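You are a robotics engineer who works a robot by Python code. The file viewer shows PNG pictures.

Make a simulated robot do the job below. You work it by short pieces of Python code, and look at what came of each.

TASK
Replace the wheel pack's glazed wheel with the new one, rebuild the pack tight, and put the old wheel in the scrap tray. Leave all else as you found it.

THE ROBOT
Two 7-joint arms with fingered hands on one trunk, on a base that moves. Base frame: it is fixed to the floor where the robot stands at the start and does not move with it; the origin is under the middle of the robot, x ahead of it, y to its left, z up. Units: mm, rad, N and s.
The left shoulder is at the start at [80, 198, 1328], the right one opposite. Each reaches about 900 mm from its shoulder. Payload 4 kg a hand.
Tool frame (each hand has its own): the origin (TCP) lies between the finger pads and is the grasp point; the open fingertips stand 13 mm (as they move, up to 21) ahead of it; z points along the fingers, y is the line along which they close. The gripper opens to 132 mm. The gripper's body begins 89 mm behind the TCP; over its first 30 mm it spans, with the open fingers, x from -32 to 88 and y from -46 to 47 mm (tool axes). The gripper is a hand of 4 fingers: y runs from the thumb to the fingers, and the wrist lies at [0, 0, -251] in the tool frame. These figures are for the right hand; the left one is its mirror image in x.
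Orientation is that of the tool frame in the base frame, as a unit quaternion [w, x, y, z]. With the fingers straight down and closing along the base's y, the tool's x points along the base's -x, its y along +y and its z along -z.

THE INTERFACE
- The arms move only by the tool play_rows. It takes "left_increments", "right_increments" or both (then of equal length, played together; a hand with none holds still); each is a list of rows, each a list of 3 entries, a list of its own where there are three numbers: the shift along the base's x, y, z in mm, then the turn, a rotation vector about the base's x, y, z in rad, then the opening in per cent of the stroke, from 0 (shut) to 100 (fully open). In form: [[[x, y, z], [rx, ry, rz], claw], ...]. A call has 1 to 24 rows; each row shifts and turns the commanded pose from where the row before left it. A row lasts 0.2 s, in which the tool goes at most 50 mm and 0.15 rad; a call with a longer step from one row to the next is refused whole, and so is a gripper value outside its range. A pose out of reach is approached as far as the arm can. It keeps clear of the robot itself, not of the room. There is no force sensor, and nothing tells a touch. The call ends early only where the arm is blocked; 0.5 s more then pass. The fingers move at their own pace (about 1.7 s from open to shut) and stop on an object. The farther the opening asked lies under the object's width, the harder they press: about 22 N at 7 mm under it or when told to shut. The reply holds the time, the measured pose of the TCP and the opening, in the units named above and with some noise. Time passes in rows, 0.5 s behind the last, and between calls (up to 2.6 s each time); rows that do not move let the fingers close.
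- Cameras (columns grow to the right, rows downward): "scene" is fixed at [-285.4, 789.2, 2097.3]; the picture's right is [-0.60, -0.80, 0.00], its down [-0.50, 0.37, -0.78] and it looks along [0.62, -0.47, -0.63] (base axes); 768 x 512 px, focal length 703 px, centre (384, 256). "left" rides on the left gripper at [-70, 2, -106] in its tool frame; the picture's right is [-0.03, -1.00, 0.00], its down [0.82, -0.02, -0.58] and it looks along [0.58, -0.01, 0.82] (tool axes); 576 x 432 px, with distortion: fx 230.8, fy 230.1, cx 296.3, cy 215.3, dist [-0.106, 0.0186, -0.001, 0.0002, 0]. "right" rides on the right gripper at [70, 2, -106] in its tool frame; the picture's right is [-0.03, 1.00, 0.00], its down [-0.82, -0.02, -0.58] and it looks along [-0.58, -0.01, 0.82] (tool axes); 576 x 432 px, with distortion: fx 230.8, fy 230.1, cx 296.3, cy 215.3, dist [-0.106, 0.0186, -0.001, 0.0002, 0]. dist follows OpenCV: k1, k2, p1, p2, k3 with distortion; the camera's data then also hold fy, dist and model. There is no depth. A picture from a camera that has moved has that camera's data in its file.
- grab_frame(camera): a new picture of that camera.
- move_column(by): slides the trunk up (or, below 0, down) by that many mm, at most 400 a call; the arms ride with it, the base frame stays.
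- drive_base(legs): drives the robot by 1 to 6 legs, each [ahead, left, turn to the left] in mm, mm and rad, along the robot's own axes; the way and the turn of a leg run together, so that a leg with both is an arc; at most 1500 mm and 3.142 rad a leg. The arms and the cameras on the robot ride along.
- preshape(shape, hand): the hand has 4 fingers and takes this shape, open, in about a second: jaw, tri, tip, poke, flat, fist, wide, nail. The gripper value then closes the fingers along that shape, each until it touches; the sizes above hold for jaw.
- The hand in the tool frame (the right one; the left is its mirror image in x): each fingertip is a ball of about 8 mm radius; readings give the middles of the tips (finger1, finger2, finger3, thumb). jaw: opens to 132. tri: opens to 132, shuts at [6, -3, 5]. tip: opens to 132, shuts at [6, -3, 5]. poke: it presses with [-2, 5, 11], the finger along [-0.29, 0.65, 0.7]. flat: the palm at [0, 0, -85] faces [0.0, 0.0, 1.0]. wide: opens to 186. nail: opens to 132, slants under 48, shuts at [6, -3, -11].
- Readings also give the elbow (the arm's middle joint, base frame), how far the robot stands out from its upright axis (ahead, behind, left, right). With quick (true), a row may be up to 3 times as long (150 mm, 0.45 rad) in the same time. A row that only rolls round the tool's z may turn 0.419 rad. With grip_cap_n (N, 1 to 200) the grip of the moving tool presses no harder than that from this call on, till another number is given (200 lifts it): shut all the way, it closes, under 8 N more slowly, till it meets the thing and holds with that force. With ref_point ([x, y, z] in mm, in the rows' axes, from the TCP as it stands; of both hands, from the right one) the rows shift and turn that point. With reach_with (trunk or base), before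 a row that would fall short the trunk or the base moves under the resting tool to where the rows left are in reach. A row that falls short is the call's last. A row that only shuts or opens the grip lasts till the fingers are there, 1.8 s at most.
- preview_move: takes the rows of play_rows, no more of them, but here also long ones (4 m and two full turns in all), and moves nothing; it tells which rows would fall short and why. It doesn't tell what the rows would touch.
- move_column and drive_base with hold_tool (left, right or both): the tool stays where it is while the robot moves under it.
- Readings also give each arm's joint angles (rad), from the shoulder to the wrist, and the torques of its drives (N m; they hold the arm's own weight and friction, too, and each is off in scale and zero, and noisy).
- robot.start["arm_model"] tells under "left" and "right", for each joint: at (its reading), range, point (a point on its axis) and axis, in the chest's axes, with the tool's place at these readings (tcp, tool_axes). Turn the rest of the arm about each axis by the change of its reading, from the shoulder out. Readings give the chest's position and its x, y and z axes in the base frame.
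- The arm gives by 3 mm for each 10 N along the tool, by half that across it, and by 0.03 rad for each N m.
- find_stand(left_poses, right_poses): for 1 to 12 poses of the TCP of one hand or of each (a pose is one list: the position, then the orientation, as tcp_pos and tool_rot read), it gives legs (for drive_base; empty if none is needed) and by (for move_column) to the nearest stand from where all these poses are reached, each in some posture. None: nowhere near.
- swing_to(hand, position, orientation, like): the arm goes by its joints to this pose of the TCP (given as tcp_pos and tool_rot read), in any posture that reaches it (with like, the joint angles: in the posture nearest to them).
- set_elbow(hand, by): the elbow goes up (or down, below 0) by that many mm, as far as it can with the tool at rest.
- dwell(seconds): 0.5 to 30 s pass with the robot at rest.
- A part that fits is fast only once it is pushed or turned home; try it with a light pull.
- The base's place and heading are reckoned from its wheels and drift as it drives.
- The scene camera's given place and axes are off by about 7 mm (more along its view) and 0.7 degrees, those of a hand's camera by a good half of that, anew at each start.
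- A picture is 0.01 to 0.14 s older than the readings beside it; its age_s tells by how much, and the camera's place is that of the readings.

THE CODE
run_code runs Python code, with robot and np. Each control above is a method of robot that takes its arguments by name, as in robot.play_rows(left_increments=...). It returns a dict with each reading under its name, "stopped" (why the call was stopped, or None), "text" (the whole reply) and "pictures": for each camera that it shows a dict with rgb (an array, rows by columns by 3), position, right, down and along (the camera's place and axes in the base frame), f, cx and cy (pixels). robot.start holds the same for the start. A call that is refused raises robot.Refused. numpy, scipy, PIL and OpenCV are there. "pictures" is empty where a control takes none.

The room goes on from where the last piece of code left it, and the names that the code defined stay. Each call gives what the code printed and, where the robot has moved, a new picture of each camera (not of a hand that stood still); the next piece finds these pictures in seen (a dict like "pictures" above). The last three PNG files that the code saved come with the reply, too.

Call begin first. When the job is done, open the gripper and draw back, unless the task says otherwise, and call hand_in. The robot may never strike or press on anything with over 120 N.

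Request:
begin()

```text
The code runs in /workdir/runs/start0.
time_s: 0.0
left_tcp_pos: [308.9, 71.1, 987.2]
left_tool_rot: [-0.001, 0.001, 1.0, 0.0]
left_grip_width: 131.9
left_shape: jaw
left_fingertips: [[-17.3, 74.9, 5.2], [17.5, 73.9, 4.9], [18.0, -74.1, 4.9], [-18.3, -74.7, 4.3]]
left_joint angles: [-0.501, -1.08, 1.66, 1.477, 1.862, 2.843, -2.349]
left_joint torques: [-0.01, 2.3, 11.9, 6.66, 0.05, -0.13, 0.01]
left_elbow: [56.2, 212.2, 1128.1]
right_tcp_pos: [330.7, -203.4, 987.7]
right_tool_rot: [0.0, 0.0, 1.0, 0.0]
right_grip_width: 131.9
right_shape: jaw
right_fingertips: [[18.3, 74.1, 5.7], [-18.1, 73.7, 4.5], [-17.6, -74.5, 5.9], [17.7, -73.8, 4.7]]
right_joint angles: [0.019, -1.119, 1.642, 1.536, 1.848, 2.857, 0.258]
right_joint torques: [0.59, 2.01, 9.65, 5.69, -0.03, -0.07, -0.03]
right_elbow: [41.1, -197.6, 1125.3]
trunk travel left (down, up): [-737.0, 103.0]
robot x, y, heading: [-3.4, 3.4, -0.001]
stands out: [404.0, 275.0, 346.0, 286.0]
chest position: [-0.1, 1.3, 1327.9]
chest axes: [[1.0, 0.0, -0.0006], [0.0, 1.0, 0.0001], [0.0006, -0.0001, 1.0]]
at 0 s; pictures: scene, right, left
```

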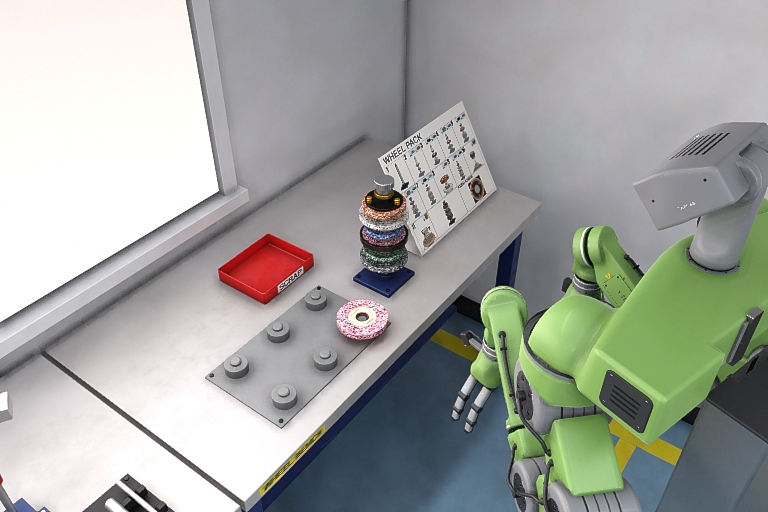

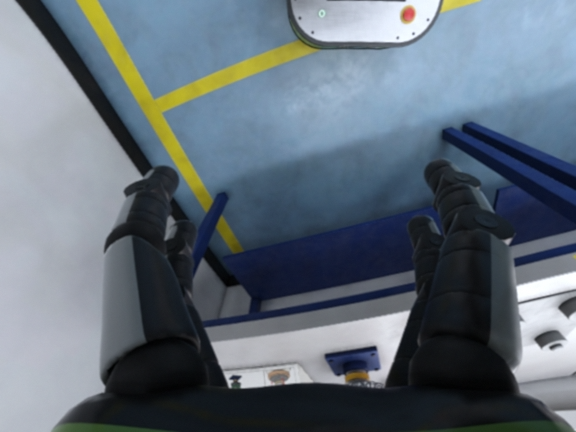

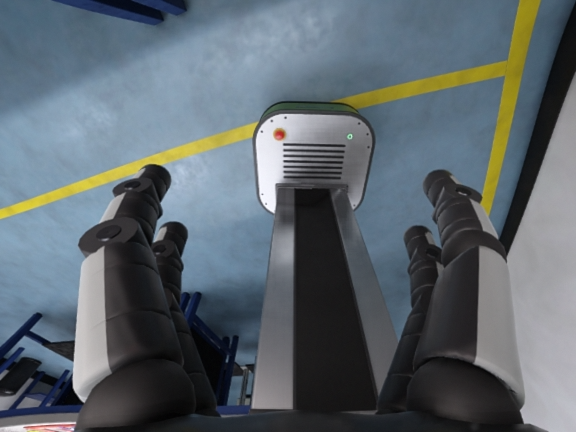

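```python
from PIL import Image
import cv2
s=robot.start
print(s.keys())
print(s['text'] if 'text' in s else '')
print(s['arm_model'])
p=s['pictures']['scene']
print({k:v for k,v in p.items() if k!='rgb'})
im=Image.fromarray(p['rgb'])
im.crop((340,90,520,310)).resize((1080,1320),Image.LANCZOS).save('a.png')
im.crop((190,220,430,440)).resize((1200,1100),Image.LANCZOS).save('b.png')
```

```text
dict_keys(['stopped', 'text', 'time_s', 'left_tcp_pos', 'left_tool_rot', 'left_grip_width', 'left_shape', 'left_fingertips', 'left_joint angles', 'left_joint torques', 'left_elbow', 'right_tcp_pos', 'right_tool_rot', 'right_grip_width', 'right_shape', 'right_fingertips', 'right_joint angles', 'right_joint torques', 'right_elbow', 'trunk travel left (down, up)', 'robot x, y, heading', 'stands out', 'chest position', 'chest axes', 'pictures', 'arm_model'])
time_s: 0.0
left_tcp_pos: [308.9, 71.1, 987.2]
left_tool_rot: [-0.001, 0.001, 1.0, 0.0]
left_grip_width: 131.9
left_shape: jaw
left_fingertips: [[-17.3, 74.9, 5.2], [17.5, 73.9, 4.9], [18.0, -74.1, 4.9], [-18.3, -74.7, 4.3]]
left_joint angles: [-0.501, -1.08, 1.66, 1.477, 1.862, 2.843, -2.349]
left_joint torques: [-0.01, 2.3, 11.9, 6.66, 0.05, -0.13, 0.01]
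left_elbow: [56.2, 212.2, 1128.1]
right_tcp_pos: [330.7, -203.4, 987.7]
right_tool_rot: [0.0, 0.0, 1.0, 0.0]
right_grip_width: 131.9
right_shape: jaw
right_fingertips: [[18.3, 74.1, 5.7], [-18.1, 73.7, 4.5], [-17.6, -74.5, 5.9], [17.7, -73.8, 4.7]]
right_joint angles: [0.019, -1.119, 1.642, 1.536, 1.848, 2.857, 0.258]
right_joint torques: [0.59, 2.01, 9.65, 5.69, -0.03, -0.07, -0.03]
right_elbow: [41.1, -197.6, 1125.3]
trunk travel left (down, up): [-737.0, 103.0]
robot x, y, heading: [-3.4, 3.4, -0.001]
stands out: [404.0, 275.0, 346.0, 286.0]
chest position: [-0.1, 1.3, 1327.9]
chest axes: [[1.0, 0.0, -0.0006], [0.0, 1.0, 0.0001], [0.0006, -0.0001, 1.0]]
{'left': {'at': [-0.50039, -1.07984, 1.65998, 1.47637, 1.86262, 2.84366, -2.34939], 'range': [[-1.8675, 1.8675], [-1.15192, 2.16421], [-0.45379, 1.65806], [0.03491, 2.56563], [-2.86234, 2.86234], [-2.86234, 2.86234], [-3.00197, 3.00197]], 'point': [[79.2, 197.7, 100.2], [79.3, 197.7, 0.2], [-50.6, 268.8, -79.1], [56.6, 210.1, -199.7], [147.1, 160.6, -186.0], [308.1, 72.6, -89.0], [308.1, 72.5, -159.0]], 'axis': [[-0.0006, 0.0001, 1.0], [-0.4798, -0.8774, -0.0002], [-0.4798, -0.8774, -0.0002], [-0.4798, -0.8774, -0.0002], [-0.7756, 0.4243, -0.4674], [-0.6086, 0.6166, 0.4995], [-0.0007, 0.0005, 1.0]], 'slides': [False, False, False, False, False, False, False], 'tcp': [308.2, 72.5, -340.3], 'tool_axes': [[-1.0, -0.0002, -0.0007], [-0.0002, 1.0, -0.0005], [0.0007, -0.0005, -1.0]]}, 'right': {'at': [0.02007, -1.11893, 1.6427, 1.53589, 1.849, 2.8578, 0.25813], 'range': [[-1.8675, 1.8675], [-1.15192, 2.16421], [-0.45379, 1.65806], [0.03491, 2.56563], [-2.86234, 2.86234], [-2.86234, 2.86234], [-3.00197, 3.00197]], 'point': [[79.2, -197.3, 100.3], [79.3, -197.4, 0.2], [-71.8, -194.3, -73.2], [43.5, -196.7, -200.5], [146.6, -198.7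, -186.4], [329.7, -202.4, -88.9], [329.7, -202.4, -158.9]], 'axis': [[0.0006, -0.0001, -1.0], [-0.02, -0.9998, 0.0001], [-0.02, -0.9998, 0.0001], [-0.02, -0.9998, 0.0001], [0.8824, -0.0176, 0.4701], [0.8375, 0.2211, -0.4997], [0.0005, -0.0001, -1.0]], 'slides': [False, False, False, False, False, False, False], 'tcp': [329.8, -202.4, -340.2], 'tool_axes': [[-1.0, 0.0, -0.0005], [0.0, 1.0, -0.0001], [0.0005, -0.0001, -1.0]]}}
{'position': array([-285.4,  789.2, 2097.3]), 'right': array([-0.5991, -0.8007,  0.    ]), 'down': array([-0.5007,  0.3747, -0.7803]), 'along': array([ 0.6248, -0.4675, -0.6254]), 'f': 703.4, 'cx': 384.0, 'cy': 256.0, 'age_s': 0.046}
at 0 s; pictures: a.png, b.png
```

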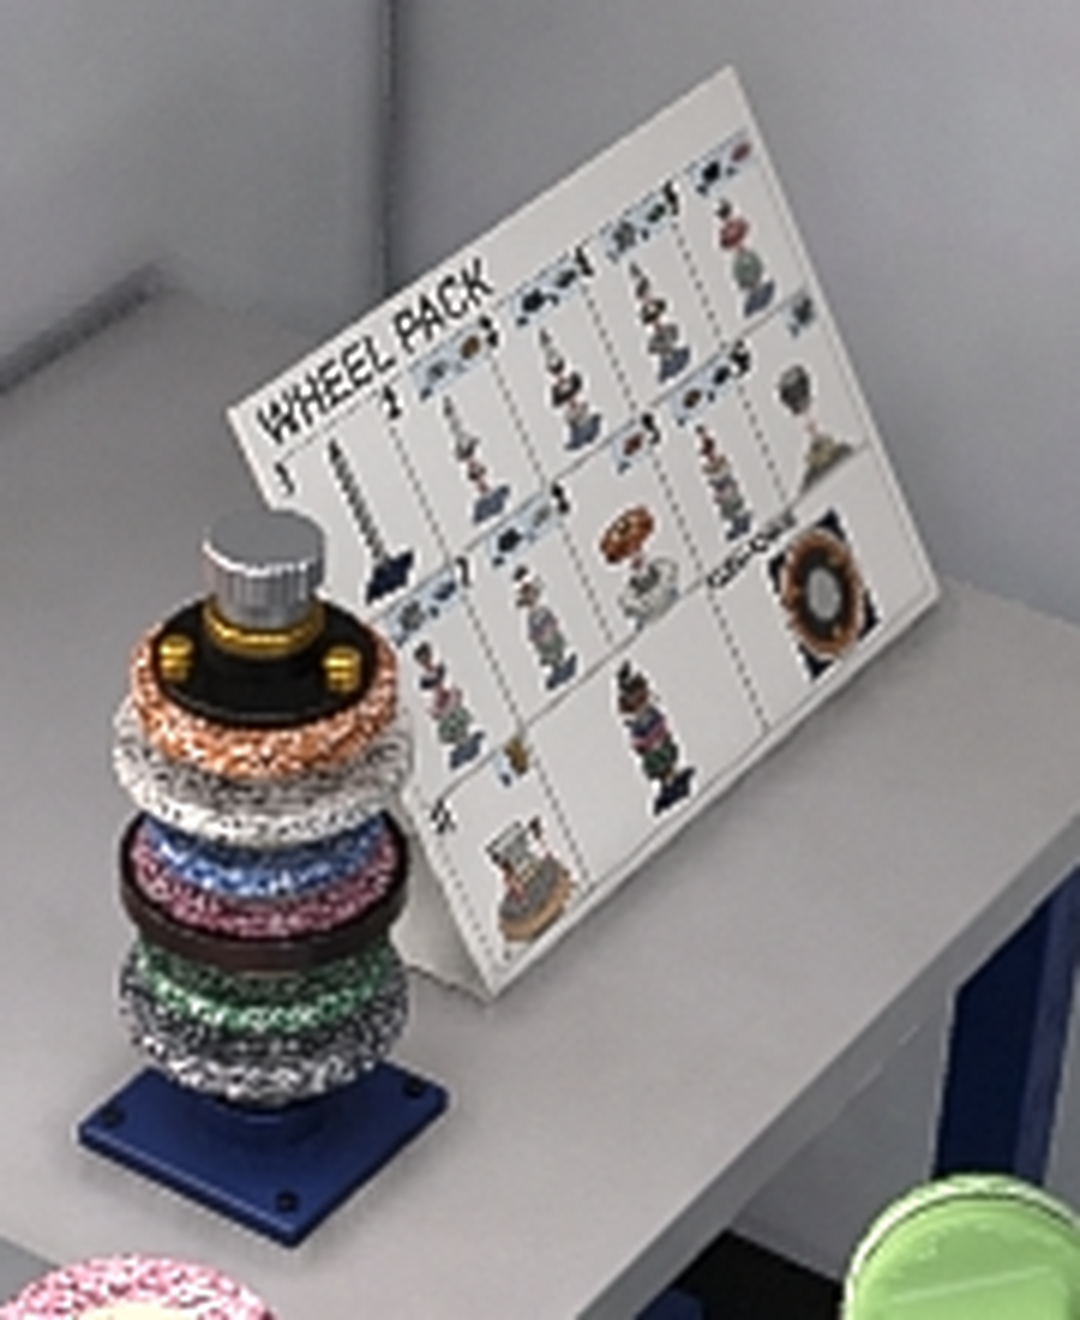

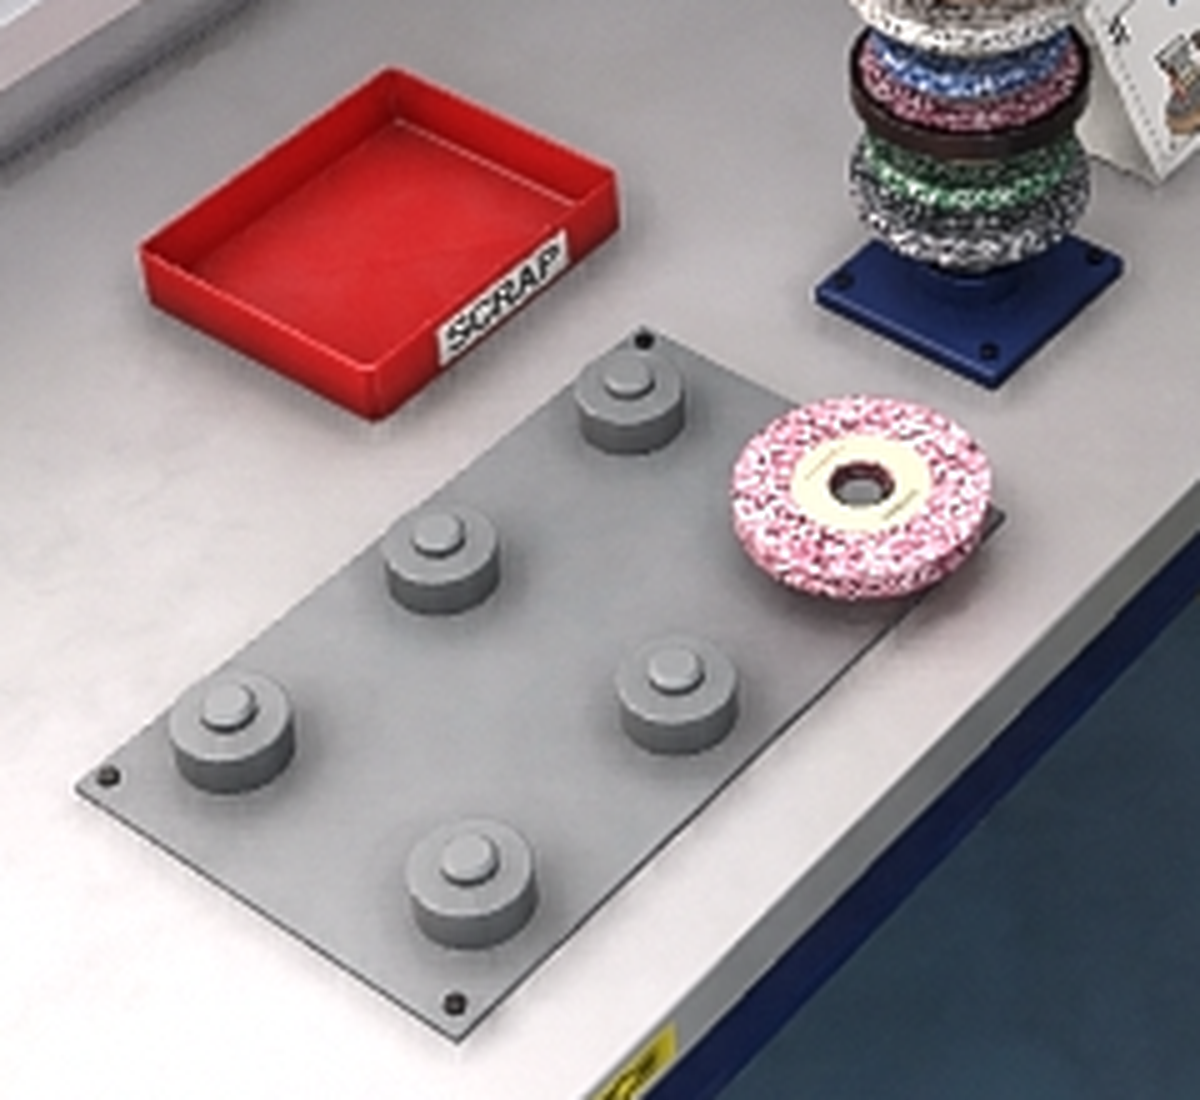

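```python
from scipy.spatial.transform import Rotation as Rot
np.set_printoptions(precision=2,suppress=True,linewidth=160)
def ray(p,u,v):
    if 'dist' in p:
        K=np.array([[p['f'],0,p['cx']],[0,p.get('fy',p['f']),p['cy']],[0,0,1.]])
        x,y=cv2.undistortPointsIter(np.array([[[u,v]]],float),K,np.array(p['dist'],float),None,None,(3,100,1e-9))[0,0]
    else:
        x=(u-p['cx'])/p['f'];y=(v-p['cy'])/p['f']
    d=x*np.array(p['right'])+y*np.array(p['down'])+np.array(p['along'])
    return np.array(p['position'],float),d/np.linalg.norm(d)
def proj(p,P):
    P=np.atleast_2d(P).astype(float)-np.array(p['position'])
    c=np.stack([P@np.array(p['right']),P@np.array(p['down']),P@np.array(p['along'])],1)
    K=np.array([[p['f'],0,p['cx']],[0,p.get('fy',p['f']),p['cy']],[0,0,1.]])
    uv,_=cv2.projectPoints(c,np.zeros(3),np.zeros(3),K,np.array(p.get('dist',[0]*5),float))
    return uv[:,0,:]
def atz(p,u,v,z):
    o,d=ray(p,u,v);return o+d*(z-o[2])/d[2]
def tri(obs):
    A=np.zeros((3,3));b=np.zeros(3)
    R=[ray(*o) for o in obs]
    for o,d in R:
        M=np.eye(3)-np.outer(d,d);A+=M;b+=M@o
    X=np.linalg.solve(A,b)
    return X,[np.linalg.norm(np.cross(X-o,d)) for o,d in R]
def crop(p,box,k,name):
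    im=Image.fromarray(p['rgb']).crop(box);im.resize((int(im.width*k),int(im.height*k)),Image.BICUBIC).save(name)
P0=s['pictures']
print({k:v for k,v in P0['right'].items() if k!='rgb'})
crop(P0['right'],(200,300,576,432),4,'a.png')
print(tri([(P0['scene'],388.5,296),(P0['right'],377,347)]))
print(tri([(P0['scene'],414.5,273),(P0['right'],325,355)]))
```

```text
{'position': array([ 258.3, -201.3, 1093. ]), 'right': array([0.03, 1.  , 0.  ]), 'down': array([ 0.82, -0.02,  0.58]), 'along': array([ 0.58, -0.01, -0.82]), 'f': 230.8, 'cx': 296.3, 'cy': 215.3, 'fy': 230.1, 'dist': array([-0.11,  0.02, -0.  ,  0.  ,  0.  ]), 'model': 'radial', 'age_s': 0.03}
(array([798.13, -35.39, 864.3 ]), [np.float64(6.389529545721669), np.float64(6.389529545721887)])
(array([ 835.13, -151.35,  860.93]), [np.float64(5.1949497006285075), np.float64(5.194949700628733)])
at 0 s; pictures: a.png
```

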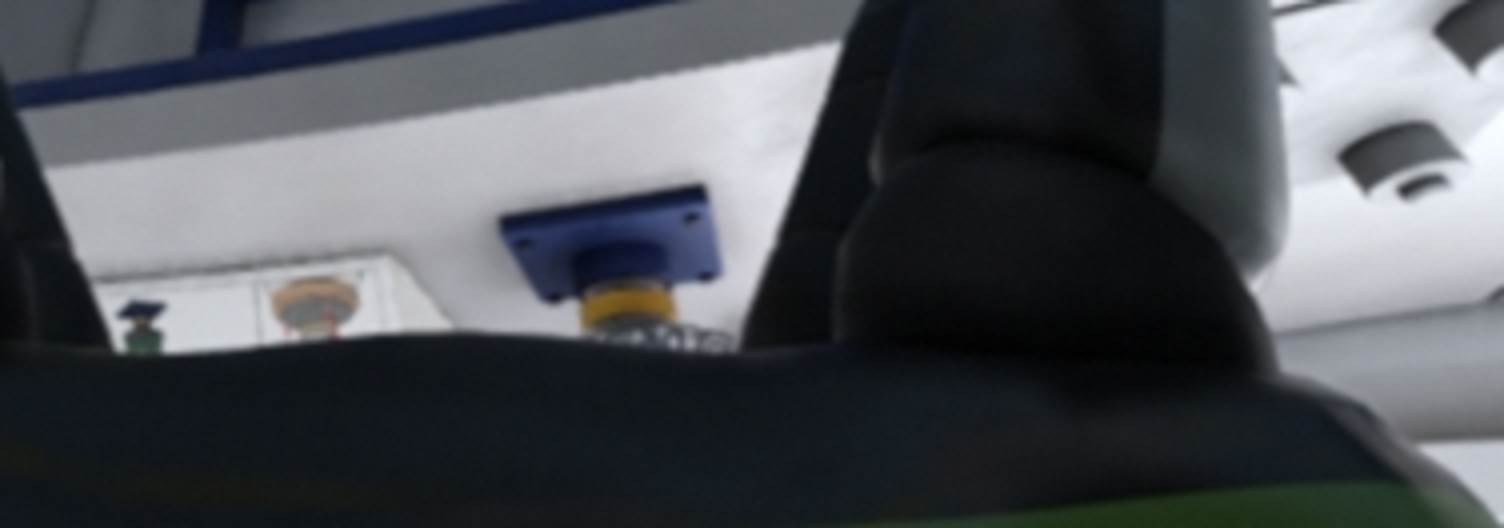

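```python
S=P0['scene']
for n,uv in dict(edge1=(541,203),edge2=(244,503),base_a=(353,280),base_b=(388.5,297),base_c=(414.5,274),plate1=(205.5,377.5),plate2=(281.5,428),plate3=(390.5,323.5),plate4=(318.5,285),tray1=(220,280),tray2=(265,304),tray3=(314,265),sheet1=(422,256),sheet2=(497,189),back=(365,137),back2=(42,352)).items():
    print(n,atz(S,*uv,860))
for n,uv in dict(p1=(236,361),p2=(277.5,327),p3=(316,295),p4=(284,392),p5=(325,353),p6=(362.5,317)).items():
    print(n,atz(S,*uv,900))
for z in [1100,1150,1180,1200]: print(z,atz(S,384,180,z))
```

```text
edge1 [ 869.36 -683.6   860.  ]
edge2 [496.29 546.31 860.  ]
base_a [917.92  -6.72 860.  ]
base_b [806.02 -42.17 860.  ]
base_c [ 838.1  -155.27  860.  ]
plate1 [838.23 464.35 860.  ]
plate2 [608.49 396.28 860.  ]
plate3 [723.86  13.65 860.  ]
plate4 [956.37  78.9  860.  ]
tray1 [1132.89  280.58  860.  ]
tray2 [976.22 230.45 860.  ]
tray3 [1034.91   43.33  860.  ]
sheet1 [ 886.68 -221.29  860.  ]
sheet2 [1008.42 -629.4   860.  ]
back [1534.45 -487.9   860.  ]
back2 [1147.76  743.47  860.  ]
p1 [805.76 396.88 900.  ]
p2 [845.26 264.74 900.  ]
p3 [887.35 127.9  900.  ]
p4 [660.33 355.45 900.  ]
p5 [704.46 219.68 900.  ]
p6 [750.59  79.99 900.  ]
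1100 [ 965.9  -147.08 1100.  ]
1150 [ 903.16 -100.14 1150.  ]
1180 [ 865.52  -71.98 1180.  ]
1200 [ 840.43  -53.2  1200.  ]
at 0 s; pictures: none, as the robot has not moved
```

```python
TH=0.294
RB=Rot.from_rotvec([0,0,TH]).as_matrix()   # bench -> base
def B(p): return RB@np.array(p,float)
def b_(p): return RB.T@np.array(p,float)
def q2R(q): return Rot.from_quat([q[1],q[2],q[3],q[0]]).as_matrix()
def R2q(R):
    x,y,z,w=Rot.from_matrix(R).as_quat();return [float(w),float(x),float(y),float(z)]
AM=s['arm_model']
def fk(h,q,full=False):
    m=AM[h];R=np.eye(3);t=np.zeros(3);pts=[];axs=[]
    for i in range(7):
        a=np.array(m['axis'][i]);a=a/np.linalg.norm(a);p=np.array(m['point'][i])
        pts.append(R@p+t);axs.append(R@a)
        Ri=Rot.from_rotvec(a*(q[i]-m['at'][i])).as_matrix()
        t=R@(p-Ri@p)+t;R=R@Ri
    P=R@np.array(m['tcp'])+t;RT=R@np.array(m['tool_axes']).T
    return (P,RT,pts,axs) if full else (P,RT)
def ik(h,P,R,q0,it=100):
    q=np.array(q0,float);rg=np.array(AM[h]['range'])
    for k in range(it):
        p,r,pts,axs=fk(h,q,True)
        e=np.r_[(P-p)/300,Rot.from_matrix(R@r.T).as_rotvec()]
        if np.linalg.norm(e)<1e-3: return q,True
        J=np.array([np.r_[np.cross(a,p-c)/300,a] for a,c in zip(axs,pts)]).T
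        dq=J.T@np.linalg.solve(J@J.T+0.003*np.eye(6),e)
        dq*=min(1,0.4/np.abs(dq).max())
        q=np.clip(q+dq,rg[:,0]+.02,rg[:,1]-.02)
    return q,False
last=s
def upd(r):
    global last
    last=r
    if r.get('stopped'): print('STOPPED',r['stopped'])
    return r
def st(h=None):
    for hh in ([h] if h else ['left','right']):
        R=RB.T@q2R(last[hh+'_tool_rot'])
        print(hh,'pos(bench)',b_(last[hh+'_tcp_pos']),'x',R[:,0],'z',R[:,2],'w',last[hh+'_grip_width'],'q',np.array(last[hh+'_joint angles']),'elbow',b_(last[hh+'_elbow']))
    print('t',last['time_s'],'base',last['robot x, y, heading'],'chest',b_(last['chest position']),last['trunk travel left (down, up)'])
def tool(h,yaw=0,pitch=0,roll=0):
    # bench frame; z along heading yaw, pitched down by pitch; roll 0 = camera on top
    z=np.array([1,0,0.]);x=np.array([0,0,1.])*(1 if h=='right' else -1)
    R=np.c_[x,np.cross(z,x),z]
    return Rot.from_rotvec([0,0,yaw]).as_matrix()@Rot.from_rotvec([0,pitch,0]).as_matrix()@R@Rot.from_rotvec([0,0,roll]).as_matrix()
r=upd(robot.move_column(by=90));print(r['text'])
rng=np.random.default_rng(0)
def sols(h,P,R,n=30):
    rg=np.array(AM[h]['range']);out=[]
    for i in range(n):
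        q,ok=ik(h,np.array(P,float),R,rng.uniform(rg[:,0],rg[:,1]))
        if ok: out.append((min((q-rg[:,0]).min(),(rg[:,1]-q).min()),q,fk(h,q,True)[2][3]))
    out.sort(key=lambda a:-a[0]);return out
for h in ['right','left']:
  for P in [(550,-100,-380),(550,-100,-200),(480,250,-500)]:
    print(h,P)
    for o in sols(h,P,tool(h,0.3 if h=='right' else -0.3,0))[:5]: print('  %.2f'%o[0],o[1],o[2])
```

```text
time_s: 1.6
left_tcp_pos: [309.7, 71.4, 1076.7]
left_tool_rot: [-0.002, 0.001, 1.0, 0.0]
left_grip_width: 131.9
left_shape: jaw
left_fingertips: [[-17.3, 74.9, 5.2], [17.5, 73.9, 4.9], [18.0, -74.1, 4.9], [-18.3, -74.7, 4.3]]
left_joint angles: [-0.499, -1.089, 1.679, 1.466, 1.864, 2.841, -2.349]
left_joint torques: [0.21, 1.86, 12.13, 6.73, -0.06, -0.03, -0.02]
left_elbow: [56.5, 211.2, 1217.3]
right_tcp_pos: [332.0, -201.0, 1076.5]
right_tool_rot: [0.0, 0.0, 1.0, 0.0]
right_grip_width: 131.9
right_shape: jaw
right_fingertips: [[18.3, 74.1, 5.7], [-18.1, 73.7, 4.5], [-17.6, -74.5, 5.9], [17.7, -73.8, 4.7]]
right_joint angles: [0.019, -1.127, 1.658, 1.529, 1.847, 2.861, 0.257]
right_joint torques: [1.03, 1.46, 9.74, 6.08, -0.03, 0.05, -0.02]
right_elbow: [44.0, -196.7, 1216.5]
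trunk travel left (down, up): [-827.0, 13.0]
robot x, y, heading: [-3.4, 3.4, -0.001]
stands out: [405.0, 275.0, 346.0, 285.0]
chest position: [2.3, -0.9, 1415.2]
chest axes: [[1.0, 0.0, -0.0005], [0.0, 1.0, 0.0001], [0.0005, -0.0001, 1.0]]
right (550, -100, -380)
  0.68 [-0.1  -0.44  0.23  1.71  1.94 -0.24 -0.25] [   9.33 -204.45 -323.92]
  0.34 [-0.1  -0.26 -0.11  1.91  1.83 -0.24 -0.15] [   8.06 -204.64 -331.54]
  0.31 [-0.1  -0.49  0.32  1.65 -1.26  0.25  2.69] [  10.13 -204.39 -319.97]
  0.24 [-0.1  -0.21 -0.22  1.96  1.81 -0.24 -0.13] [   7.96 -204.61 -331.93]
  0.23 [-0.1  -0.21 -0.22  1.96  1.82 -0.24 -0.13] [   7.98 -204.62 -331.93]
right (550, -100, -200)
  0.31 [-0.1  -0.36  0.22  2.26  0.55 -0.67  1.43] [  31.98 -202.15 -328.14]
  0.28 [-0.1  -0.88  1.03  1.76  0.66 -0.45  1.17] [  11.75 -204.22 -267.8 ]
  0.17 [-0.1  -0.98  1.18  1.66  0.72 -0.4   1.08] [   8.48 -204.58 -251.06]
  0.13 [-0.1  -0.18 -0.1   2.43  0.54 -0.7   1.46] [  35.8  -201.79 -336.25]
  0.13 [-0.1  -0.18 -0.11  2.44  0.54 -0.7   1.46] [  35.97 -201.8  -336.31]
right (480, 250, -500)
  0.37 [-1.17  0.55 -0.09  0.42  0.73  1.23  0.49] [ 156.3   -18.55 -277.51]
  0.36 [-1.16  0.53 -0.05  0.4  -1.73 -1.23 -1.97] [ 156.35  -18.63 -276.98]
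  0.33 [-1.16  0.52 -0.01  0.36  0.72  1.24  0.5 ] [ 157.15  -16.66 -274.83]
  0.31 [-1.16  0.52 -0.    0.34  0.72  1.24  0.5 ] [ 157.8   -15.13 -273.4 ]
  0.30 [-1.16  0.52  0.01  0.33  0.72  1.24  0.51] [ 158.07  -14.52 -272.72]
left (550, -100, -380)
  0.82 [-0.77 -0.24  0.37  1.38  1.31  0.55 -0.  ] [  92.85  184.63 -324.79]
  0.77 [-0.77 -0.38  0.69  1.13  1.18  0.56  0.13] [  96.    181.56 -304.91]
  0.74 [-0.77 -0.41  0.76  1.07  1.14  0.57  0.17] [  97.06  180.53 -299.18]
  0.70 [-0.77 -0.45  0.86  0.98  1.08  0.58  0.23] [  98.94  178.71 -290.2 ]
  0.53 [-0.77 -0.54  1.13  0.71 -1.9  -0.62 -2.43] [ 105.79  172.1  -263.13]
left (550, -100, -200)
  0.77 [-0.77 -0.36  0.7   1.69  2.09  0.75 -1.02] [ 102.03  175.71 -303.21]
  0.53 [-0.77 -0.28  0.57  1.77 -0.62 -0.77  2.47] [ 104.45  173.42 -311.92]
  0.53 [-0.77 -0.05  0.14  2.04 -0.55 -0.83  2.41] [ 110.53  167.53 -331.53]
  0.46 [-0.77  0.01  0.03  2.1   2.17  0.84 -1.18] [ 111.44  166.61 -334.07]
  0.24 [-0.77 -0.76  1.42  1.13  1.83  0.6  -0.62] [  90.49  186.88 -231.98]
left (480, 250, -500)
  0.72 [ 0.67 -0.43  0.36  1.15 -1.6   1.23  2.22] [  42.91  168.73 -322.55]
  0.64 [ 0.67 -0.4   0.29  1.19  2.22 -1.23 -0.23] [  41.45  167.64 -325.12]
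  0.64 [ 0.67 -0.42  0.34  1.16  2.23 -1.23 -0.24] [  42.45  168.44 -323.27]
  0.55 [ 0.67 -0.31  0.09  1.33  2.21 -1.22 -0.21] [  38.12  165.02 -331.4 ]
  0.51 [ 0.67 -0.64  0.99  0.54 -1.53  1.31  2.  ] [  71.7   191.53 -279.75]
at 2 s; pictures: scene, right, left
```

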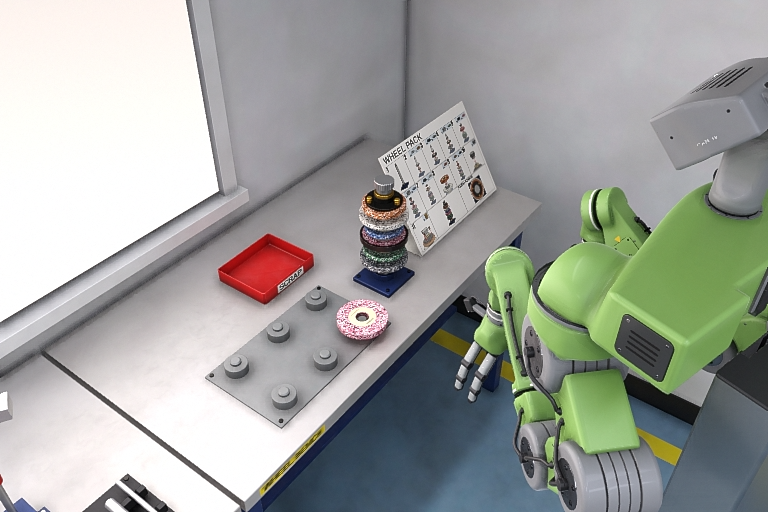

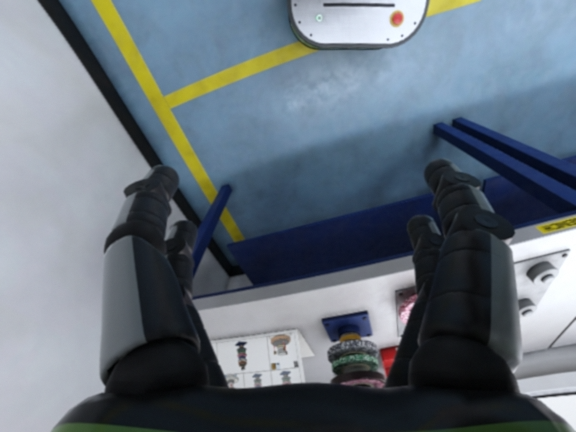

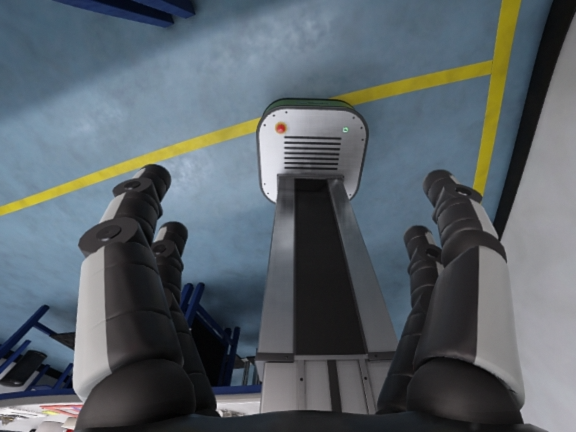

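```python
for h,y in [('right',-260),('left',260)]:
    R=tool(h,0,0.3)
    P=np.array([470,y,1100.])
    so=sols(h,P-np.array(last['chest position']),R)
    for o in so[:4]: print('  %.2f'%o[0],o[1],o[2])
    try:
        r=upd(robot.swing_to(hand=h,position=P.tolist(),orientation=R2q(R),like=so[0][1].tolist()))
    except robot.Refused as e: print(e)
print(last['text'])
```

```text
0.27 [ 0.39 -0.68  0.25  2.3   0.81 -0.84  1.2 ] [ -50.95 -143.14 -298.79]
  0.26 [ 0.39 -0.67  0.24  2.31  0.81 -0.84  1.2 ] [ -50.81 -143.21 -299.64]
  0.21 [ 0.39 -0.94  0.67  2.05  0.85 -0.75  1.09] [ -54.72 -141.65 -270.81]
  0.14 [ 0.39 -1.01  0.77  1.99  0.87 -0.72  1.05] [ -55.49 -141.28 -261.05]
it found no way there; nothing moved
  0.36 [ 0.4  -0.77  0.41  2.21  0.83 -0.82  1.16] [ -51.47  142.04 -290.43]
  0.20 [ 0.4  -0.6   0.13  2.37  0.81 -0.86  1.21] [ -49.02  142.94 -304.23]
  0.15 [ 0.4  -0.55  0.04  2.42  0.81 -0.87  1.22] [ -48.65  143.24 -306.75]
  0.08 [ 0.4  -1.07  0.87  1.93 -2.6   0.7  -2.5 ] [ -54.76  140.32 -252.4 ]
it found no way there; nothing moved
time_s: 1.6
left_tcp_pos: [309.7, 71.4, 1076.7]
left_tool_rot: [-0.002, 0.001, 1.0, 0.0]
left_grip_width: 131.9
left_shape: jaw
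left_fingertips: [[-17.3, 74.9, 5.2], [17.5, 73.9, 4.9], [18.0, -74.1, 4.9], [-18.3, -74.7, 4.3]]
left_joint angles: [-0.499, -1.089, 1.679, 1.466, 1.864, 2.841, -2.349]
left_joint torques: [0.21, 1.86, 12.13, 6.73, -0.06, -0.03, -0.02]
left_elbow: [56.5, 211.2, 1217.3]
right_tcp_pos: [332.0, -201.0, 1076.5]
right_tool_rot: [0.0, 0.0, 1.0, 0.0]
right_grip_width: 131.9
right_shape: jaw
right_fingertips: [[18.3, 74.1, 5.7], [-18.1, 73.7, 4.5], [-17.6, -74.5, 5.9], [17.7, -73.8, 4.7]]
right_joint angles: [0.019, -1.127, 1.658, 1.529, 1.847, 2.861, 0.257]
right_joint torques: [1.03, 1.46, 9.74, 6.08, -0.03, 0.05, -0.02]
right_elbow: [44.0, -196.7, 1216.5]
trunk travel left (down, up): [-827.0, 13.0]
robot x, y, heading: [-3.4, 3.4, -0.001]
stands out: [405.0, 275.0, 346.0, 285.0]
chest position: [2.3, -0.9, 1415.2]
chest axes: [[1.0, 0.0, -0.0005], [0.0, 1.0, 0.0001], [0.0005, -0.0001, 1.0]]
at 2 s; pictures: scene
```

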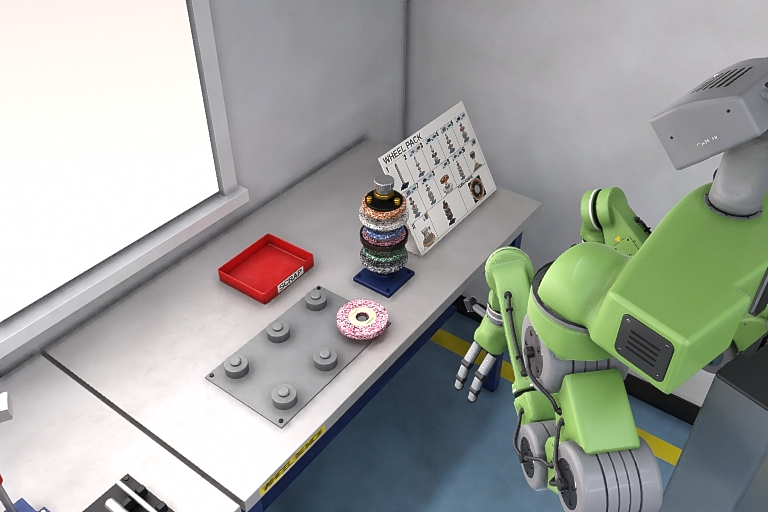

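```python
cmd={}
grip={'left':100,'right':100}
def meas(h): return b_(last[h+'_tcp_pos']),RB.T@q2R(last[h+'_tool_rot'])
def sync(h=None):
    for hh in ([h] if h else ['left','right']): cmd[hh]=meas(hh)
sync()
def mkrows(P0,R0,P1,R1,g,step=40,rstep=0.13,n=None):
    d=B(np.array(P1,float)-P0);rv=B(Rot.from_matrix(R1@R0.T).as_rotvec())
    if n is None: n=int(max(1,np.ceil(np.linalg.norm(d)/step-1e-6),np.ceil(np.linalg.norm(rv)/rstep-1e-6)))
    return [[(d/n).tolist(),(rv/n).tolist(),float(g)] for _ in range(n)]
def play(h,rows,**kw):
    for i in range(0,len(rows),24):
        r=upd(robot.play_rows(**{h+'_increments':rows[i:i+24]},**kw))
        if r.get('stopped') or 'short' in r['text']:
            print(r['text']);sync(h);return False
    return True
def path(h,wps,step=40,rstep=0.13,g=None,prev=False,**kw):
    P,R=cmd[h];rows=[]
    if g is not None and not prev: grip[h]=g
    for w in wps:
        P1=np.array(w[0],float) if w[0] is not None else P
        R1=w[1] if len(w)>1 and w[1] is not None else R
        rows+=mkrows(P,R,P1,R1,grip[h],w[2] if len(w)>2 else step,rstep,n=1 if prev else None);P,R=P1,R1
    if prev:
        r=robot.preview_move(**{h+'_increments':rows});print(r['text']);return r
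    ok=play(h,rows,**kw)
    if ok: cmd[h]=(P,R)
    return ok
def go(h,P=None,R=None,**kw): return path(h,[(P,R)],**kw)
def rel(h,d,**kw): return go(h,cmd[h][0]+np.array(d,float),**kw)
def setg(h,g,n=1,**kw):
    grip[h]=g;return play(h,[[[0,0,0],[0,0,0],float(g)]]*n,**kw)
RbT=RB.T
print(cmd)
r=path('left',[(b_([420,230,1100]),RbT@tool('left',0,1.2)),(b_([540,260,1130]),RbT@tool('left',0,0.3))],prev=True)
r=path('right',[(b_([450,-260,1100]),RbT@tool('right',0,1.0,np.pi)),(b_([560,-260,1130]),RbT@tool('right',0,0.3,np.pi)),(None,RbT@tool('right',0,0.3,np.pi/2)),(None,RbT@tool('right',0,0.3,0))],prev=True)
r=path('right',[(b_([450,-260,1100]),RbT@tool('right',0,1.0,np.pi)),(b_([560,-260,1130]),RbT@tool('right',0,0.3,np.pi)),(None,RbT@tool('right',0,0.3,-np.pi/2)),(None,RbT@tool('right',0,0.3,0))],prev=True)
```

```text
{'left': (array([ 317.1 ,  -21.41, 1076.7 ]), array([[-0.96,  0.29, -0.  ],
       [ 0.29,  0.96,  0.  ],
       [ 0.  , -0.  , -1.  ]])), 'right': (array([ 259.51, -288.58, 1076.5 ]), array([[-0.96,  0.29,  0.  ],
       [ 0.29,  0.96,  0.  ],
       [ 0.  ,  0.  , -1.  ]]))}
left hand would fall short: row 1, 2 (row 1: the arm would meet the robot's body; short by 6.0 mm and 0.017 rad; another posture of the arm reaches the last pose; with reach_with the robot looks for a place from which the rows are in reach)
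left fingertips at the last pose, as now bent (base frame): [[549.0, 335.0, 1146.0], [539.0, 335.0, 1112.0], [539.0, 187.0, 1112.0], [549.0, 187.0, 1146.0]]
right hand would fall short: row 1, 2, 3, 4 (row 1: the arm would meet the robot's body; short by 82.0 mm and 0.349 rad; another posture of the arm reaches the last pose; with reach_with the robot looks for a place from which the rows are in reach)
right fingertips at the last pose, as now bent (base frame): [[568.0, -336.0, 1147.0], [558.0, -336.0, 1112.0], [558.0, -188.0, 1112.0], [568.0, -188.0, 1147.0]]
right hand would fall short: row 1, 2, 3, 4 (row 1: the arm would meet the robot's body; short by 82.0 mm and 0.349 rad; another posture of the arm reaches the last pose; with reach_with the robot looks for a place from which the rows are in reach)
right fingertips at the last pose, as now bent (base frame): [[568.0, -336.0, 1147.0], [558.0, -336.0, 1112.0], [558.0, -188.0, 1112.0], [568.0, -188.0, 1147.0]]
at 2 s; pictures: scene
```

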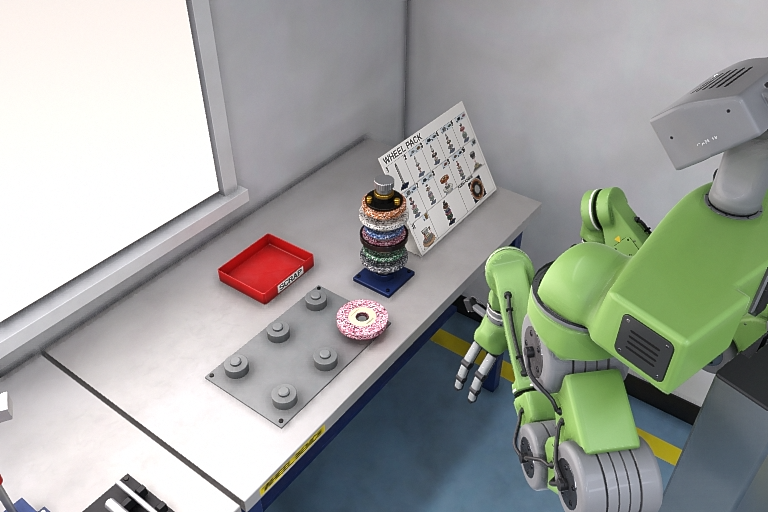

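```python
r=path('left',[(b_([480,200,1077]),None),(b_([560,240,1080]),RbT@tool('left',0,1.0)),(b_([620,260,1100]),RbT@tool('left',0,0.3))],prev=True)
r=path('right',[(b_([480,-230,1077]),None),(b_([580,-260,1080]),RbT@tool('right',0,1.0,np.pi)),(b_([630,-280,1100]),RbT@tool('right',0,0.3,np.pi)),(None,RbT@tool('right',0,0.3,np.pi/2)),(None,RbT@tool('right',0,0.3,0))],prev=True)
r=path('right',[(b_([480,-230,1077]),None),(b_([580,-260,1080]),RbT@tool('right',0,1.0,np.pi)),(b_([630,-280,1100]),RbT@tool('right',0,0.3,np.pi)),(None,RbT@tool('right',0,0.3,-np.pi/2)),(None,RbT@tool('right',0,0.3,0))],prev=True)
```

```text
left hand would fall short: row 3 (row 3: joint 5 at its end (1 is at the shoulder); short by 30.0 mm and 0.314 rad; another posture of the arm reaches the last pose; with reach_with the robot looks for a place from which the rows are in reach)
left fingertips at the last pose, as now bent (base frame): [[629.0, 335.0, 1116.0], [619.0, 335.0, 1082.0], [619.0, 187.0, 1082.0], [629.0, 187.0, 1116.0]]
right hand would fall short: row 3, 4, 5 (row 3: joint 5 at its end (1 is at the shoulder); short by 29.0 mm and 0.349 rad; another posture of the arm reaches the last pose; with reach_with the robot looks for a place from which the rows are in reach)
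right fingertips at the last pose, as now bent (base frame): [[638.0, -356.0, 1117.0], [628.0, -356.0, 1082.0], [628.0, -208.0, 1082.0], [638.0, -208.0, 1117.0]]
right hand would fall short: row 3, 4, 5 (row 3: joint 5 at its end (1 is at the shoulder); short by 29.0 mm and 0.349 rad; another posture of the arm reaches the last pose; with reach_with the robot looks for a place from which the rows are in reach)
right fingertips at the last pose, as now bent (base frame): [[638.0, -356.0, 1117.0], [628.0, -356.0, 1082.0], [628.0, -208.0, 1082.0], [638.0, -208.0, 1117.0]]
at 2 s; pictures: scene
```

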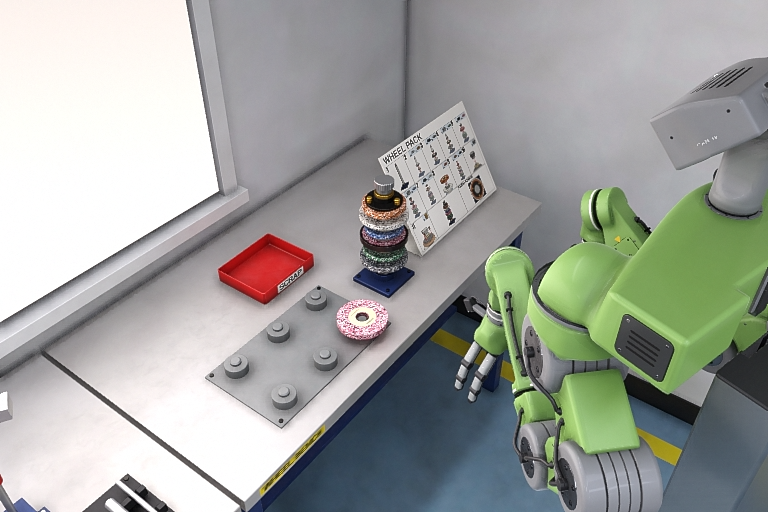

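```python
path('left',[(b_([480,200,1077]),None),(b_([560,240,1100]),RbT@tool('left',0,1.0))])
path('right',[(b_([480,-230,1077]),None),(b_([560,-260,1100]),RbT@tool('right',0,1.0,np.pi))])
st()
for h,y in [('right',-260),('left',260)]:
    R=tool(h,0,0.3)
    P=np.array([600,y,1150.])
    so=[o for o in sols(h,P-np.array(last['chest position']),R) if o[1][5]<0]
    for o in so[:4]: print('  %.2f'%o[0],o[1],o[2])
    try:
        r=upd(robot.swing_to(hand=h,position=P.tolist(),orientation=R2q(R),like=so[0][1].tolist()))
    except robot.Refused as e: print(e)
sync();st()
```

```text
left pos(bench) [ 603.31   70.49 1102.9 ] x [-0.8   0.24 -0.54] z [ 0.52 -0.16 -0.84] w 131.9 q [ 0.13 -0.37  1.13  1.48  2.53  2.05 -2.36] elbow [ 213.55  153.5  1154.9 ]
right pos(bench) [ 457.55 -411.97 1099.6 ] x [-0.81  0.24 -0.54] z [ 0.51 -0.15 -0.84] w 131.9 q [ 0.19 -0.28  0.99  1.57  2.51  2.12  0.69] elbow [  98.88 -251.44 1139.6 ]
t 8.0 base [-3.4, 3.4, -0.001] chest [   1.91   -1.62 1408.  ] [-827.0, 13.0]
  0.31 [ 0.22 -0.05  0.    2.26  0.56 -1.13  1.66] [  97.68 -201.47 -337.1 ]
  0.27 [ 0.22 -0.02 -0.06  2.29  0.56 -1.13  1.67] [  98.06 -201.56 -338.01]
  0.26 [ 0.22 -0.   -0.09  2.31  0.56 -1.13  1.67] [  98.43 -201.63 -338.4 ]
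  0.24 [ 0.22  0.01 -0.12  2.33  0.56 -1.13  1.67] [  98.58 -201.66 -338.68]
  0.64 [ 0.22 -0.51  0.8   1.78  0.55 -0.96  1.56] [  79.5   197.65 -297.33]
  0.50 [ 0.22 -0.24  0.34  2.07  0.56 -1.08  1.63] [  92.51  200.59 -326.29]
  0.47 [ 0.22 -0.68  1.07  1.59  0.54 -0.86  1.49] [  70.93  195.71 -271.92]
  0.40 [ 0.22 -0.15  0.18  2.16  0.56 -1.11  1.65] [  95.65  201.31 -332.51]
it found no way there; nothing moved
left pos(bench) [ 603.44   70.56 1102.9 ] x [-0.8   0.24 -0.54] z [ 0.52 -0.16 -0.84] w 131.9 q [ 0.13 -0.35  1.09  1.5   2.52  2.07 -2.37] elbow [ 212.33  152.93 1152.2 ]
right pos(bench) [ 499.19 -421.44 1149.  ] x [ 0.28 -0.08  0.96] z [ 0.92 -0.27 -0.29] w 132.0 q [ 0.22 -0.6   0.94  1.68  0.55 -0.91  1.52] elbow [  14.89 -209.29 1121.4 ]
t 12.0 base [-3.4, 3.4, -0.001] chest [   1.65   -1.44 1407.7 ] [-817.0, 23.0]
at 12 s; pictures: scene, right, left
```

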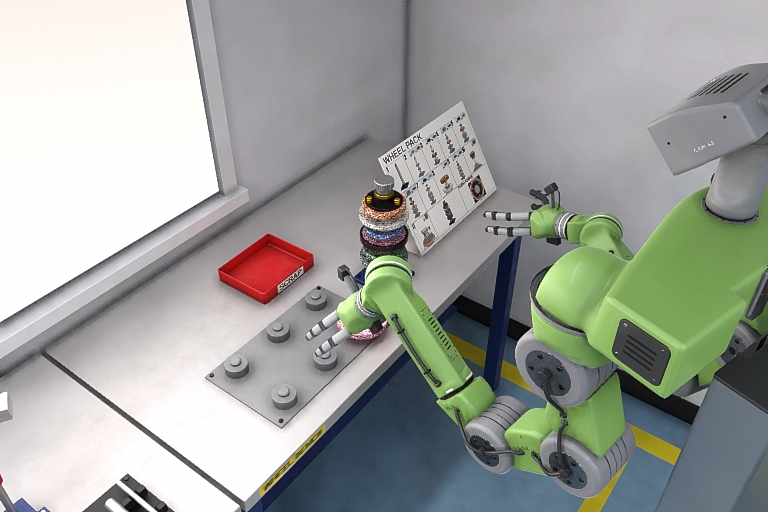

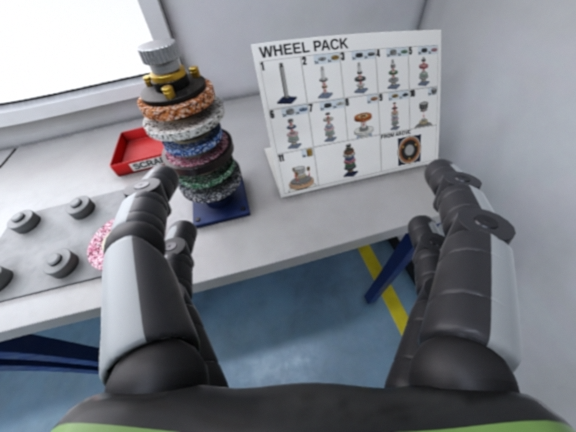

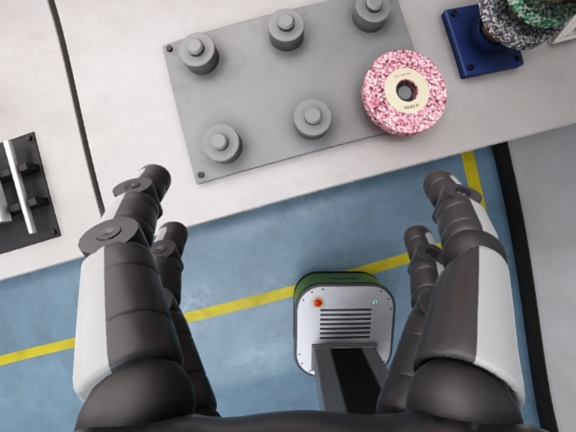

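```python
P1=dict(seen)
crop(seen['right'],(110,20,460,240),4,'a.png')
h='left'
P,R=cmd[h]
r=path(h,[(None,R@Rot.from_rotvec([0,0,-1.5]).as_matrix()),(None,R@Rot.from_rotvec([0,0,-3.0]).as_matrix())],prev=True)
path(h,[(None,R@Rot.from_rotvec([0,0,-1.5]).as_matrix()),(None,R@Rot.from_rotvec([0,0,-3.0]).as_matrix())])
st(h)
R=tool(h,0,0.3);P=np.array([600,260,1150.])
try:
    r=upd(robot.swing_to(hand=h,position=P.tolist(),orientation=R2q(R),like=[0.22,-0.51,0.8,1.78,0.55,-0.96,1.56]))
except robot.Refused as e: print(e)
sync();st()
```

```text
every row is in reach
left fingertips at the last pose, as now bent (base frame): [[538.0, 170.0, 1081.0], [568.0, 165.0, 1101.0], [586.0, 311.0, 1111.0], [556.0, 316.0, 1091.0]]
left pos(bench) [ 606.01   68.01 1102.  ] x [ 0.76 -0.37  0.54] z [ 0.52 -0.17 -0.84] w 131.9 q [ 0.13 -0.14  0.75  1.75  2.43  2.23  0.55] elbow [ 234.17  145.69 1119.7 ]
t 17.2 base [-3.4, 3.4, -0.001] chest [   1.39   -0.94 1405.9 ] [-817.0, 23.0]
it found no way there; nothing moved
left pos(bench) [ 606.01   68.01 1102.  ] x [ 0.76 -0.37  0.54] z [ 0.52 -0.17 -0.84] w 131.9 q [ 0.13 -0.14  0.75  1.75  2.43  2.23  0.55] elbow [ 234.17  145.69 1119.7 ]
right pos(bench) [ 498.94 -421.57 1149.3 ] x [ 0.28 -0.09  0.96] z [ 0.92 -0.27 -0.29] w 132.0 q [ 0.22 -0.6   0.94  1.69  0.55 -0.92  1.52] elbow [  17.68 -209.72 1122.5 ]
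t 17.2 base [-3.4, 3.4, -0.001] chest [   1.39   -0.94 1405.9 ] [-817.0, 23.0]
at 17 s; pictures: scene, left, a.png
```

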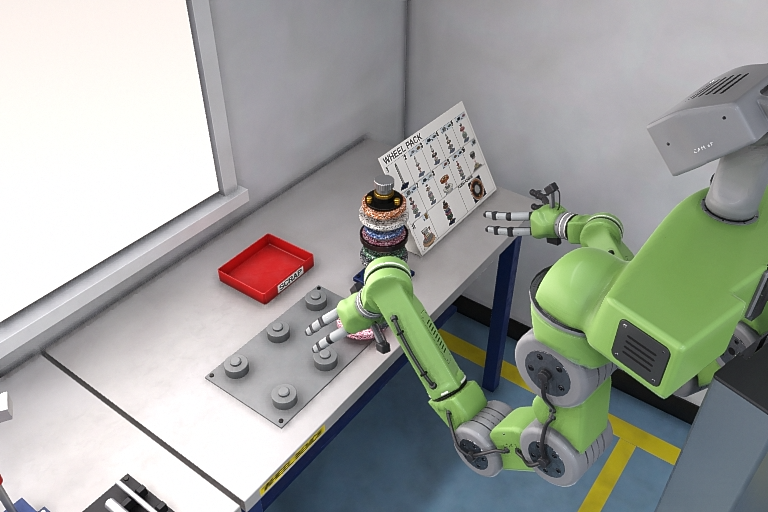

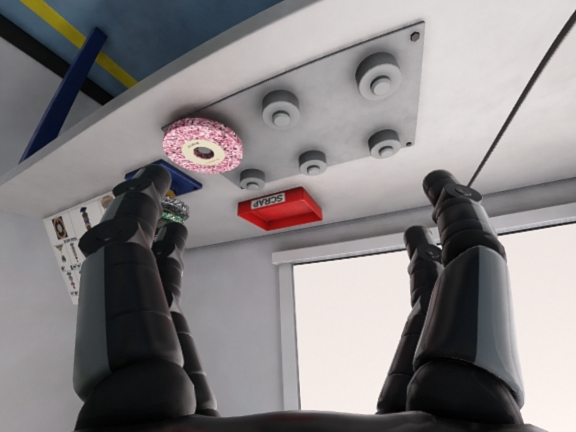

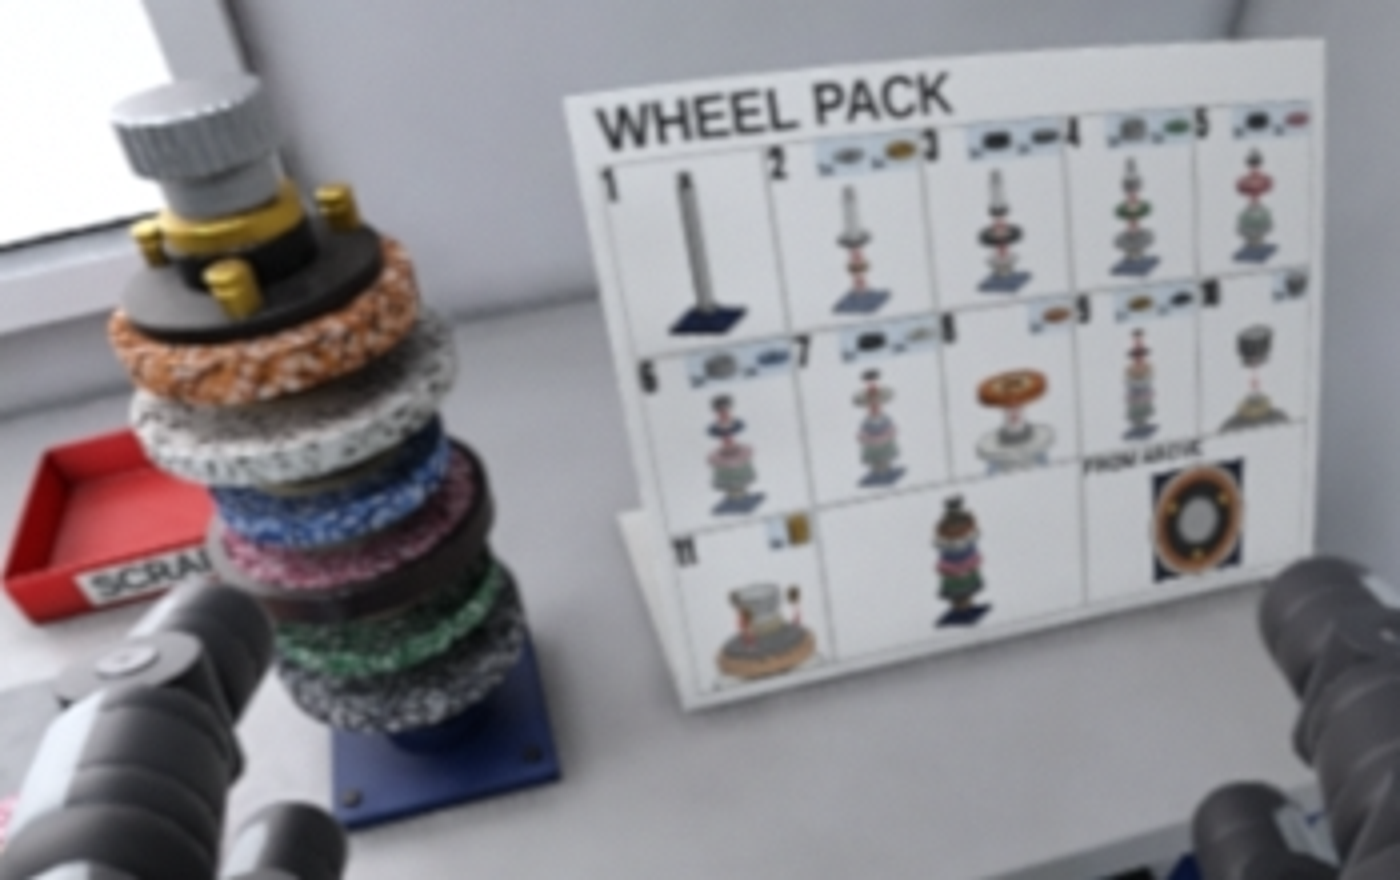

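```python
h='left'
done=False
for P,pit,yaw in [((600,300,1100),0.3,0),((600,260,1080),0.5,0),((620,300,1150),0.3,0.2),((580,350,1100),0.3,0.3),((560,240,1100),1.0,0),((640,260,1150),0.0,0)]:
    R=tool(h,yaw,pit)
    so=[o for o in sols(h,np.array(P)-np.array(last['chest position']),R) if o[1][5]<0]
    for o in so[:3]:
        try:
            r=upd(robot.swing_to(hand=h,position=list(P),orientation=R2q(R),like=o[1].tolist()));done=True;print(P,pit,yaw);break
        except robot.Refused as e: print(e)
    if done:break
sync();st()
```

```text
it found no way there; nothing moved
it found no way there; nothing moved
(600, 300, 1100) 0.3 0
left pos(bench) [ 662.52  113.17 1101.  ] x [-0.28  0.08 -0.96] z [ 0.92 -0.27 -0.29] w 131.9 q [ 0.35 -0.3   0.41  1.9   0.72 -0.95  1.38] elbow [ 137.82  164.63 1080.4 ]
right pos(bench) [ 498.88 -421.45 1149.5 ] x [ 0.28 -0.09  0.96] z [ 0.92 -0.27 -0.29] w 132.0 q [ 0.22 -0.61  0.97  1.68  0.55 -0.93  1.54] elbow [  17.11 -211.95 1116.9 ]
t 21.4 base [-3.4, 3.4, -0.001] chest [   1.21   -0.16 1400.3 ] [-817.0, 23.0]
at 21 s; pictures: scene, left
```

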